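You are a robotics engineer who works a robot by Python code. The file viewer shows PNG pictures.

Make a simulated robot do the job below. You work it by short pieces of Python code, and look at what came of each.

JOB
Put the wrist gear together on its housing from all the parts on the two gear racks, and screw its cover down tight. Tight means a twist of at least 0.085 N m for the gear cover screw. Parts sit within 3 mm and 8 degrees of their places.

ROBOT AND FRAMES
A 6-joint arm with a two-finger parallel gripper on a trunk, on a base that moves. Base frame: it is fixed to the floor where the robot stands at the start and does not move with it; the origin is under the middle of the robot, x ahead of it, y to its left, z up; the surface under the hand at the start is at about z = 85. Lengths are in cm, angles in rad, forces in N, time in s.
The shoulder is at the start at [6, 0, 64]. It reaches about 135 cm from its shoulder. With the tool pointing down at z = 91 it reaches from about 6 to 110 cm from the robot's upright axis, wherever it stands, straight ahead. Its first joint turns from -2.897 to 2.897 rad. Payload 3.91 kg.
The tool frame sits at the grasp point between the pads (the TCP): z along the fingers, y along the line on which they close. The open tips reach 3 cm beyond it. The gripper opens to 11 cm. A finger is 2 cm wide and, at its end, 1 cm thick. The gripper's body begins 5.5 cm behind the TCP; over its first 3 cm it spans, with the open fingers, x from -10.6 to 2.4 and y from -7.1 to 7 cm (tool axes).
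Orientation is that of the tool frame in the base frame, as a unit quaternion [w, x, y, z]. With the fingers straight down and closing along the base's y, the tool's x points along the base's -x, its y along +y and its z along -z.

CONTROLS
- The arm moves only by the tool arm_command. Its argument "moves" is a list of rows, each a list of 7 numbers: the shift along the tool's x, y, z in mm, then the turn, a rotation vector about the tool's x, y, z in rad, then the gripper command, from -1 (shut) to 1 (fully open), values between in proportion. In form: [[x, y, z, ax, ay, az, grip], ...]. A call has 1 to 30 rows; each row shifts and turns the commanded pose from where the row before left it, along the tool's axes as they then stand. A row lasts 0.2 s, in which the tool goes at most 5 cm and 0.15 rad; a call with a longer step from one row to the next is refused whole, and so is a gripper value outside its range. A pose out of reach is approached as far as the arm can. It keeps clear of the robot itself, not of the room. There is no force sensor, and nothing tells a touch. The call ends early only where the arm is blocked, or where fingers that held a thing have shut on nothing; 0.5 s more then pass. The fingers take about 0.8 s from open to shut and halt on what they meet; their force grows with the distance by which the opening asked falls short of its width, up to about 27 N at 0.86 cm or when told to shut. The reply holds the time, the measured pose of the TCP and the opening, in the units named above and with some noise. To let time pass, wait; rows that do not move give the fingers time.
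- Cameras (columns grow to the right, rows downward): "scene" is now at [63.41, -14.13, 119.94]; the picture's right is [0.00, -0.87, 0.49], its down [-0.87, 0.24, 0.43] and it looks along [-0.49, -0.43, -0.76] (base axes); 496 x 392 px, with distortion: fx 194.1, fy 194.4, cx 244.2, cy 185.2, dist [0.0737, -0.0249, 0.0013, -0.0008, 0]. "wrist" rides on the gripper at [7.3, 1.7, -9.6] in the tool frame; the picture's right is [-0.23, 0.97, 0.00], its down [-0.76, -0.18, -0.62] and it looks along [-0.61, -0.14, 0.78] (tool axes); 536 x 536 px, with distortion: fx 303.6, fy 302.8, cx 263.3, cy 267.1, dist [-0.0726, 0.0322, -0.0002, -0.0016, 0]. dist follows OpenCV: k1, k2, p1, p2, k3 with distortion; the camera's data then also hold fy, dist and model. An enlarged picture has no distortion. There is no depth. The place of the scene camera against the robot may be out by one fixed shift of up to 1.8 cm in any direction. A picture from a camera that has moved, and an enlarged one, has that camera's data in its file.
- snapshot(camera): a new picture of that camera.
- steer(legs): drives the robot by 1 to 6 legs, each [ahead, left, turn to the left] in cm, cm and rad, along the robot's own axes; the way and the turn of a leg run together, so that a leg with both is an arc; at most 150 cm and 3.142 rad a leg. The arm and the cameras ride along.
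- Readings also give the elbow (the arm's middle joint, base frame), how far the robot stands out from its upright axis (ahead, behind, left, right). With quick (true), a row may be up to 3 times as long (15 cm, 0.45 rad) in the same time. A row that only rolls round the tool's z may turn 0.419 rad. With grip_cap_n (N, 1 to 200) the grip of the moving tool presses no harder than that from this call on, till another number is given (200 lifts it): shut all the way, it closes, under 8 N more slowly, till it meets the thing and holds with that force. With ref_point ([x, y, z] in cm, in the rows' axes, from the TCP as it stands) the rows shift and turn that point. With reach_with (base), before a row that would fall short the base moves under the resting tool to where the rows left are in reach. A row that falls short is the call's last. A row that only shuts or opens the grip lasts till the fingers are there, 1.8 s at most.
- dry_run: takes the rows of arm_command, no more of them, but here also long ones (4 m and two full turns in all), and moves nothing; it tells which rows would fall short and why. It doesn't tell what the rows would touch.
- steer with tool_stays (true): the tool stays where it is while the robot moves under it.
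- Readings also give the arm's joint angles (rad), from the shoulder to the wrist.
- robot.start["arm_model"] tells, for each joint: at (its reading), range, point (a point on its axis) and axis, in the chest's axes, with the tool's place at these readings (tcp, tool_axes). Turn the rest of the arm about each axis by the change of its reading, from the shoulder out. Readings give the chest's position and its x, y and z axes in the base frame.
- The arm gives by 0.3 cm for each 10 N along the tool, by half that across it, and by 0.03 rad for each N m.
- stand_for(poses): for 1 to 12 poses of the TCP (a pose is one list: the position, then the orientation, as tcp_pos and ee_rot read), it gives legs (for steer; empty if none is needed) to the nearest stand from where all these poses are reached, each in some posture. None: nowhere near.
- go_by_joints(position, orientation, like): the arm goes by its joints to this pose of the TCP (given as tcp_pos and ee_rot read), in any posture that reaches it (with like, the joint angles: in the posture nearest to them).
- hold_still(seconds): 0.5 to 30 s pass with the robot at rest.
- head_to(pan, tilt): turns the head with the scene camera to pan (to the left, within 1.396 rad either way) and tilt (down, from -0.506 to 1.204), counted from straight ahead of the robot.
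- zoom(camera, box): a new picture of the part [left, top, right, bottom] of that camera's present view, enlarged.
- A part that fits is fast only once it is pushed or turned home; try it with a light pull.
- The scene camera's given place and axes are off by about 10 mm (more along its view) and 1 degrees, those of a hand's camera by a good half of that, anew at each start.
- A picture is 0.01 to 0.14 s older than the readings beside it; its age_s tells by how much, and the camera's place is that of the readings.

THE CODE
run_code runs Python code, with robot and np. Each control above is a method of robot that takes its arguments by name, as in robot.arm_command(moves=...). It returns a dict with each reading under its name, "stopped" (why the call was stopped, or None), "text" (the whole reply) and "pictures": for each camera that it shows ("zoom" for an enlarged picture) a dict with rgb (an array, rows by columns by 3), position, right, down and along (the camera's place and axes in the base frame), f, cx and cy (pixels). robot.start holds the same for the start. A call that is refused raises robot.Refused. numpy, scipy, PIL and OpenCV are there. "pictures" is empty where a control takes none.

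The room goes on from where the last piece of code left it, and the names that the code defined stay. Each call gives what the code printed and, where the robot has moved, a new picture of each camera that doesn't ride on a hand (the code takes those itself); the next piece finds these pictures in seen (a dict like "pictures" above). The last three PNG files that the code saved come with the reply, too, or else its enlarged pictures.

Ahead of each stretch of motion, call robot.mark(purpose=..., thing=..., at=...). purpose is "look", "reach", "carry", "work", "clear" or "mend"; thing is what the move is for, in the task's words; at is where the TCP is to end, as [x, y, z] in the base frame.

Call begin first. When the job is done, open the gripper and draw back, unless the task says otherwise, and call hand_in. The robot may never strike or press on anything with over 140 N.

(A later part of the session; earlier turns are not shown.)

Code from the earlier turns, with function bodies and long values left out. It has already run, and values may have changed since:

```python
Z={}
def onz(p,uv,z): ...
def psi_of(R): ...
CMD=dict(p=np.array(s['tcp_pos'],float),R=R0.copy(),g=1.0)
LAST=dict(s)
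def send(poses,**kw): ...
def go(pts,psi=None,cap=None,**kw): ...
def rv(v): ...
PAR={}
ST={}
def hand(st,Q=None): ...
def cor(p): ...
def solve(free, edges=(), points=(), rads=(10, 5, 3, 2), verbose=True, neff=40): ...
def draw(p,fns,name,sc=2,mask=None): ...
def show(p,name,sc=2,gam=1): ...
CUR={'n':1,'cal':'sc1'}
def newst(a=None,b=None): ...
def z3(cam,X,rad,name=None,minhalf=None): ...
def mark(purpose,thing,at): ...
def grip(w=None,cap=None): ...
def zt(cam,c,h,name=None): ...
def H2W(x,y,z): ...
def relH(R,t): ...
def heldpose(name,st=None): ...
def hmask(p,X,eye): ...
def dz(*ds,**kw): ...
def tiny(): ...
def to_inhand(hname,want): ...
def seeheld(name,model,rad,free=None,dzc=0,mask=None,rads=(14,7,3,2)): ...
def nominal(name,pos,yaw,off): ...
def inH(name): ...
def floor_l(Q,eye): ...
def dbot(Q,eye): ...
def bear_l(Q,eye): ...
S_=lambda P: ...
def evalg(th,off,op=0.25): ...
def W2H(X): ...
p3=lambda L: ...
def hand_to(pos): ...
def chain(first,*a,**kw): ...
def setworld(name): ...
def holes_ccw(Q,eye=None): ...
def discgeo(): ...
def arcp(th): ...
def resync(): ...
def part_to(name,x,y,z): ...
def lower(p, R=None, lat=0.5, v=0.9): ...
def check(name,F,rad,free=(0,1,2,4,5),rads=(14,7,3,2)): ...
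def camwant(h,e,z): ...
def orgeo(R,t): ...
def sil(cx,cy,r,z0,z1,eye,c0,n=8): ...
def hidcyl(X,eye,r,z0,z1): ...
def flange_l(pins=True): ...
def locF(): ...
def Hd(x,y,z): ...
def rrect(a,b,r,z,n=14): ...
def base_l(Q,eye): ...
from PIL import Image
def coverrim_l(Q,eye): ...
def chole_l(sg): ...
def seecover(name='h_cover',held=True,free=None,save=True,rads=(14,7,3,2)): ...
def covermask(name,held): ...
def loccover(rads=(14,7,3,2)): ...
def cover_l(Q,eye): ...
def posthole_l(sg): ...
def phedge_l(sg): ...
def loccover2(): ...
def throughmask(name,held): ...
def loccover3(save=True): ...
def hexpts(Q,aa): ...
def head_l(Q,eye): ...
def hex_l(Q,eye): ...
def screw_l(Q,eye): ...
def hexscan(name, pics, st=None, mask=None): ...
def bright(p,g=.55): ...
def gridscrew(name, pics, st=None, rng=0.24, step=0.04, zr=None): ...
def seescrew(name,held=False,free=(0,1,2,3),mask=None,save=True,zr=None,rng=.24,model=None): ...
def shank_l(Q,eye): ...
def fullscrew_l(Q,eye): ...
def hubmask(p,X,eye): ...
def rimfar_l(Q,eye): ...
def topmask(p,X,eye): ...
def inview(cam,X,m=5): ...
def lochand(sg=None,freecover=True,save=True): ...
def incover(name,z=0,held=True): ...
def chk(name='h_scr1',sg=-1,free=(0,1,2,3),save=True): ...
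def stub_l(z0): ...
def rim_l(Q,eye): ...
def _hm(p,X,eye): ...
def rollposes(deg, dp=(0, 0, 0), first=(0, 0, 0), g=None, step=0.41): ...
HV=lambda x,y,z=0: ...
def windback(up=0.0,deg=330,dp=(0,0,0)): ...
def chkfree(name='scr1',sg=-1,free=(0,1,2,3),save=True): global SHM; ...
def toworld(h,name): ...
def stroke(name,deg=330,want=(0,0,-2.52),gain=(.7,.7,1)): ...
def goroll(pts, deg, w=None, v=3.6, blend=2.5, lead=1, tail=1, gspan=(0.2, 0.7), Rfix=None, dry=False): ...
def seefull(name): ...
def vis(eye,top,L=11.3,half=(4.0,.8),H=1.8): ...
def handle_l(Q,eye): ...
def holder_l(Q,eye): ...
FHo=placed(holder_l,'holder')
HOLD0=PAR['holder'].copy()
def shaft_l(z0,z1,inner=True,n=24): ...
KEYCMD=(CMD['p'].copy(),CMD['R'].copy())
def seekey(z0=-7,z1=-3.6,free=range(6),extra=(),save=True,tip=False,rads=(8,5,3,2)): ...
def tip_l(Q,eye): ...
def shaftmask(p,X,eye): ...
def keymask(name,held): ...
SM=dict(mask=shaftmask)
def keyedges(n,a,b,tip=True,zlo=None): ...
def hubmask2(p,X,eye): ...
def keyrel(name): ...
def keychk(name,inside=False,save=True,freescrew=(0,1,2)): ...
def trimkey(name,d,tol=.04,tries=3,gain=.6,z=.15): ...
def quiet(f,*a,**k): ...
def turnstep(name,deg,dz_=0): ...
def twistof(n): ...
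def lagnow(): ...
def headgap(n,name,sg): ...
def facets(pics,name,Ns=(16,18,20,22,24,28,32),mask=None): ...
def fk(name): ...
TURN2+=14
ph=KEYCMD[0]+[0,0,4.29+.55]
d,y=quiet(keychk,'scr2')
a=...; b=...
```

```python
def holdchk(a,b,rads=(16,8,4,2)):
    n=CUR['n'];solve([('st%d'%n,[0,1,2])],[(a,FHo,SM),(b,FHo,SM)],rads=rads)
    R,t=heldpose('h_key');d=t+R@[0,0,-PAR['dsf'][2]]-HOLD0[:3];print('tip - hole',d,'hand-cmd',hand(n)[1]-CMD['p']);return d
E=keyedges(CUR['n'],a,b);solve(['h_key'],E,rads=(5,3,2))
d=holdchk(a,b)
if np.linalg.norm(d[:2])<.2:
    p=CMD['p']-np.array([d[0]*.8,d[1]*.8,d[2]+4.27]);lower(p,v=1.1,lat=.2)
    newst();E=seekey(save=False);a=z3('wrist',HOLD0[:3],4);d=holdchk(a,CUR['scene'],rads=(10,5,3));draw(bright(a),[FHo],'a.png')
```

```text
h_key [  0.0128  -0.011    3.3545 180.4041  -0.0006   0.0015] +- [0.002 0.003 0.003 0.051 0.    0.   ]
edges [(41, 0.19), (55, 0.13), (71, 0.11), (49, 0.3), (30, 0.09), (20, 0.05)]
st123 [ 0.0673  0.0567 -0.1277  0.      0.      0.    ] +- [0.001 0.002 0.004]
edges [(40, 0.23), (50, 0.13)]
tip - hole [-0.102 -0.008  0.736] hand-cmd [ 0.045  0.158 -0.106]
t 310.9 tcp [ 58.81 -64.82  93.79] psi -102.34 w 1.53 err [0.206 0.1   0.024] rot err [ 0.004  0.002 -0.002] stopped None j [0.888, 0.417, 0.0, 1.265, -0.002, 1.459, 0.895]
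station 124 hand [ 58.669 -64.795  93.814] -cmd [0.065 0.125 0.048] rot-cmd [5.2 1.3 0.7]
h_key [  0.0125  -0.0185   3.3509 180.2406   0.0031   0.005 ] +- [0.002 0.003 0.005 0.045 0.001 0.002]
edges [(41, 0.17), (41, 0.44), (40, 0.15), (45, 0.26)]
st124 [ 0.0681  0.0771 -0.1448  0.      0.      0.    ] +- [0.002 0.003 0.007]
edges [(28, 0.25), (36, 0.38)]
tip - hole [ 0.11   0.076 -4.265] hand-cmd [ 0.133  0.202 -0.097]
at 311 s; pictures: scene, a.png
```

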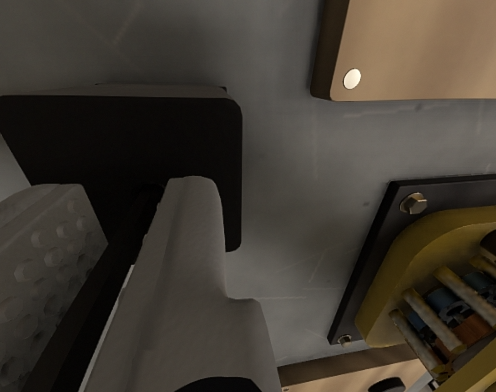

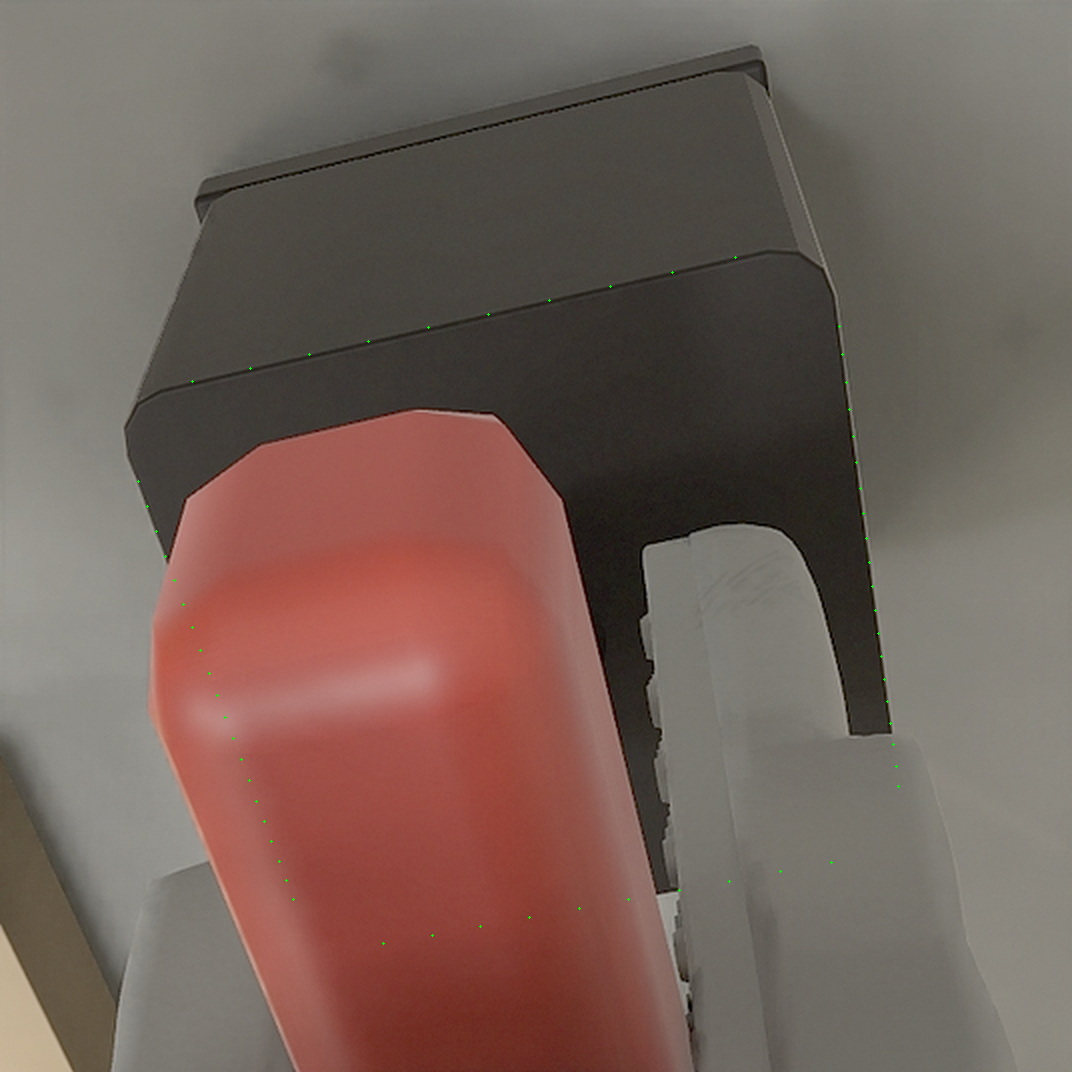

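```python
c=CMD['p'].copy();pe=c+[0,0,18]
mark('clear','hex key',pe);grip(3.8)
newst();side=zt('scene',(430,290),66);show(side,'c.png',gam=.6)
go([pe],w=8.0,v=4,gspan=(.1,.9))
newst();a=z3('scene',H2W(0,0,0),10.5);show(a,'a.png',gam=.7);show(CUR['wrist'],'b.png',gam=.8)
```

```text
t 311.5 tcp [ 58.75 -64.93  93.67] psi -102.09 w 3.81 err [ 0.146 -0.01  -0.096] rot err [0.006 0.004 0.002] stopped None j [0.888, 0.419, 0.0, 1.267, -0.002, 1.459, 0.895]
station 125 hand [ 58.809 -64.686  93.778] -cmd [0.205 0.234 0.012] rot-cmd [5.8 0.7 2.8]
t 313.8 tcp [ 58.79 -64.91 111.52] psi -102.34 w 8.05 err [ 0.186  0.01  -0.246] rot err [ 0.005 -0.002 -0.002] stopped None j [0.89, 0.471, 0.0, 0.853, 0.002, 1.815, 0.895]
station 126 hand [ 58.647 -64.789 111.53 ] -cmd [ 0.043  0.131 -0.236] rot-cmd [ 5.7 -1.9  0.3]
at 314 s; pictures: scene, c.png, a.png, b.png
```

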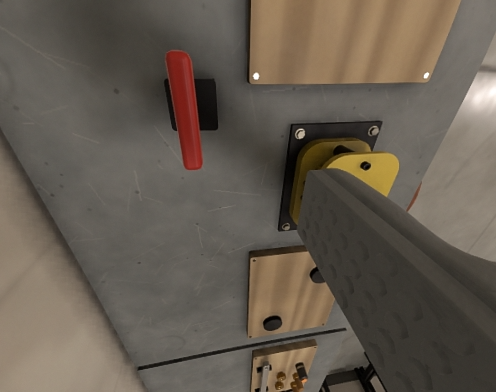

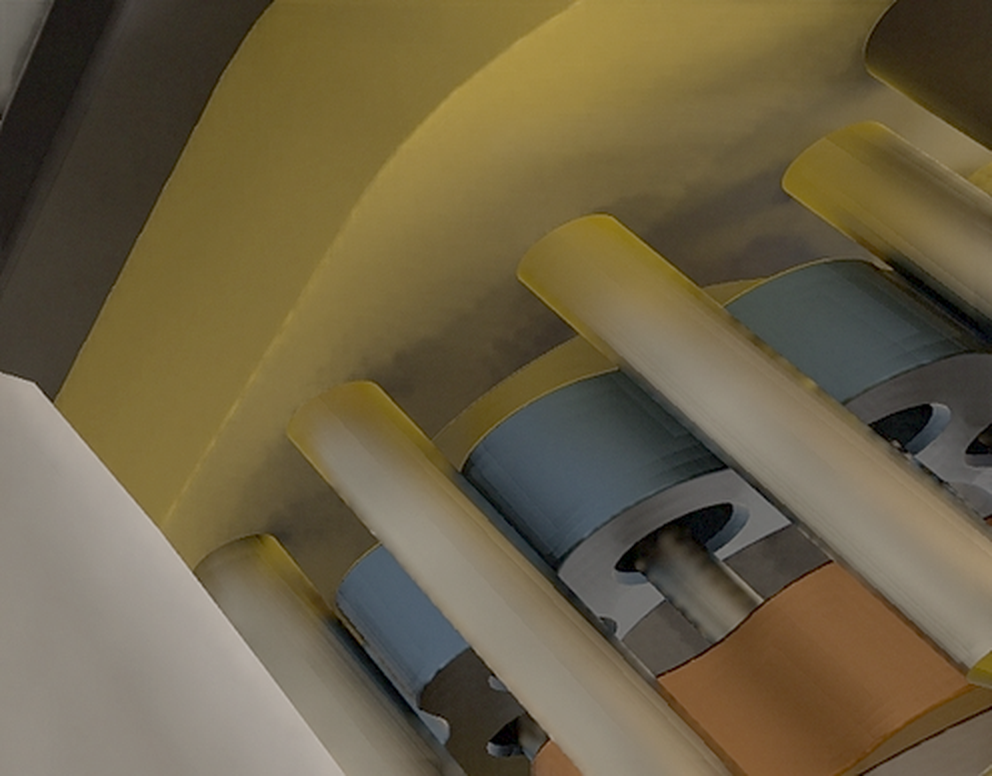

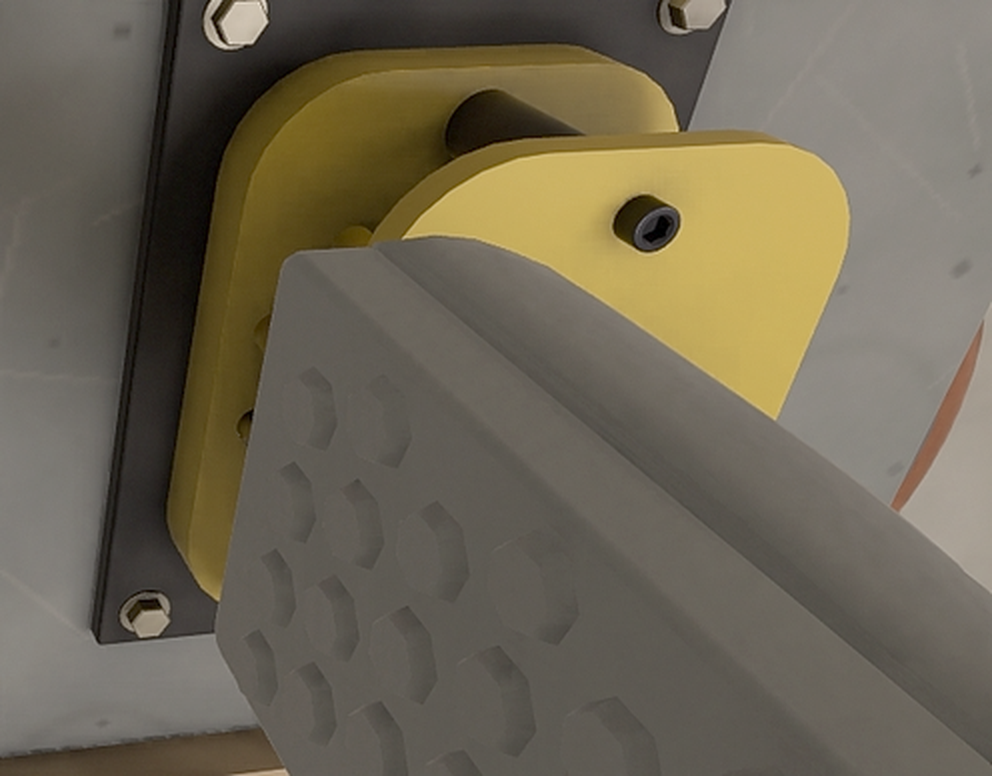

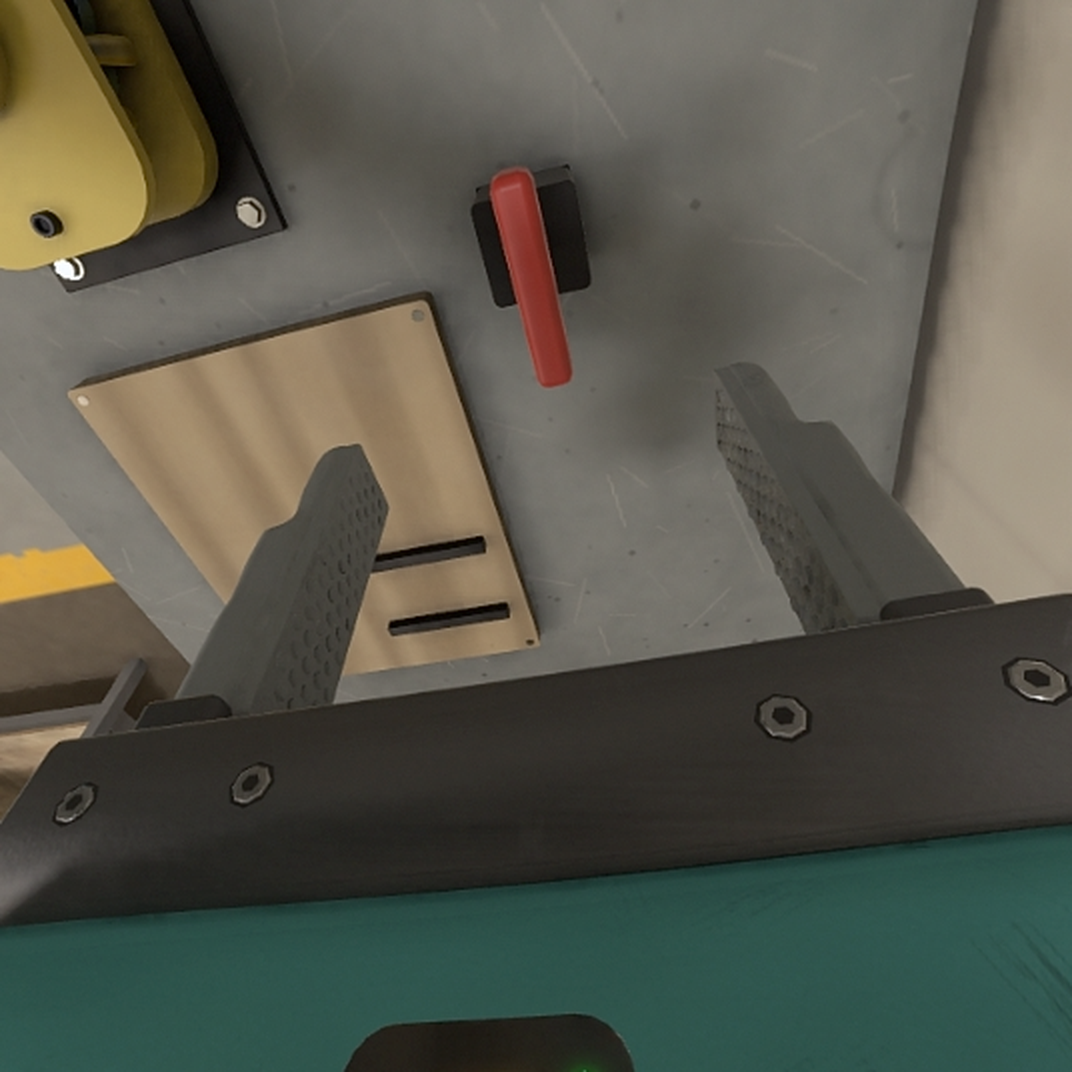

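```python
a=zt('scene',(290,315),85);show(a,'a.png',gam=.7);show(Z['r1'],'b.png',gam=.8)
W=cor(ST[113]['S']);print(onz(W,(289,311),87.6),onz(W,(254,375),87.6))
Image.fromarray(robot.start['pictures']['scene']['rgb']).resize((992,784),Image.BICUBIC).save('c.png')
for k in ('wblue','wor','blue'):
    p=Z[k];Hh,Ww=p['rgb'].shape[:2];print(k,onz(p,(Ww/2,Hh/2),88.5))
```

```text
[[ 43.067 -26.192  87.6  ]] [[ 55.616 -12.544  87.6  ]]
wblue [[ 55.462 -10.735  88.5  ]]
wor [[ 47.21  -26.871  88.5  ]]
blue [[ 56.587 -13.787  88.5  ]]
at 314 s; pictures: a.png, b.png, c.png
```

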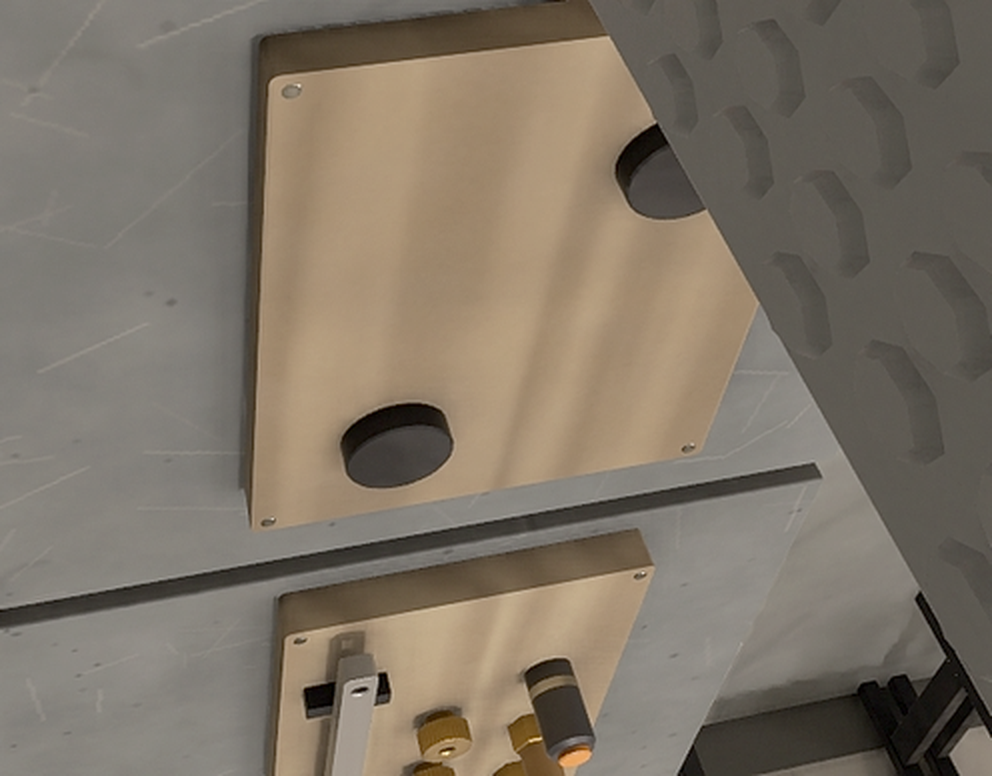

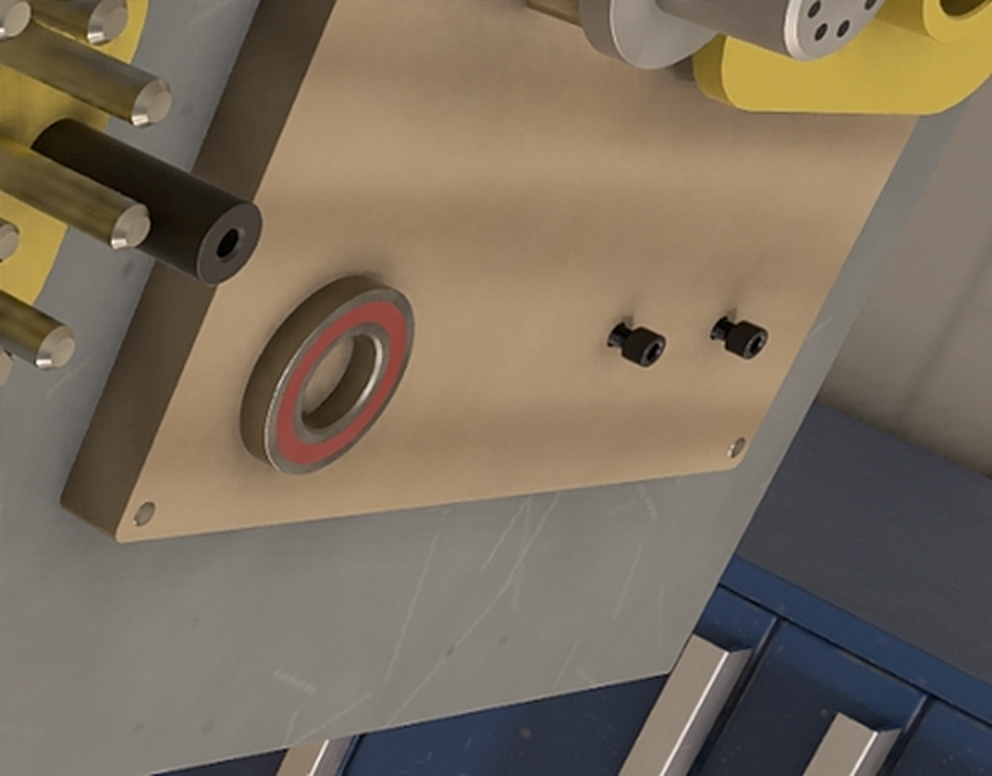

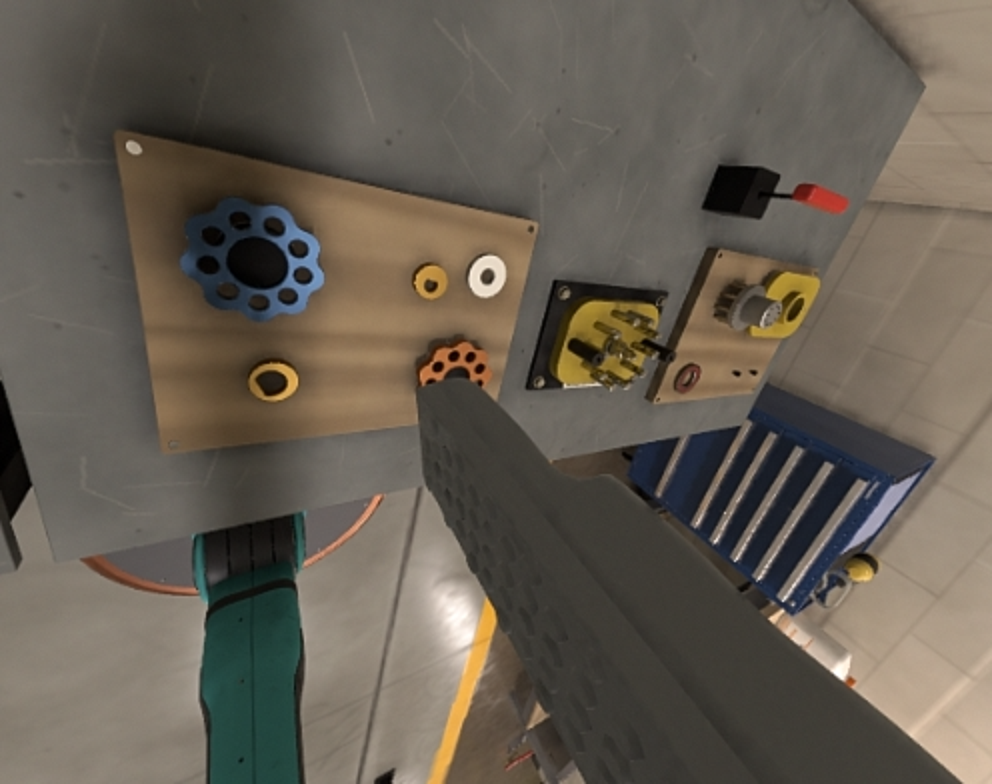

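Request:
hand_in()

```text
Handed in.
```

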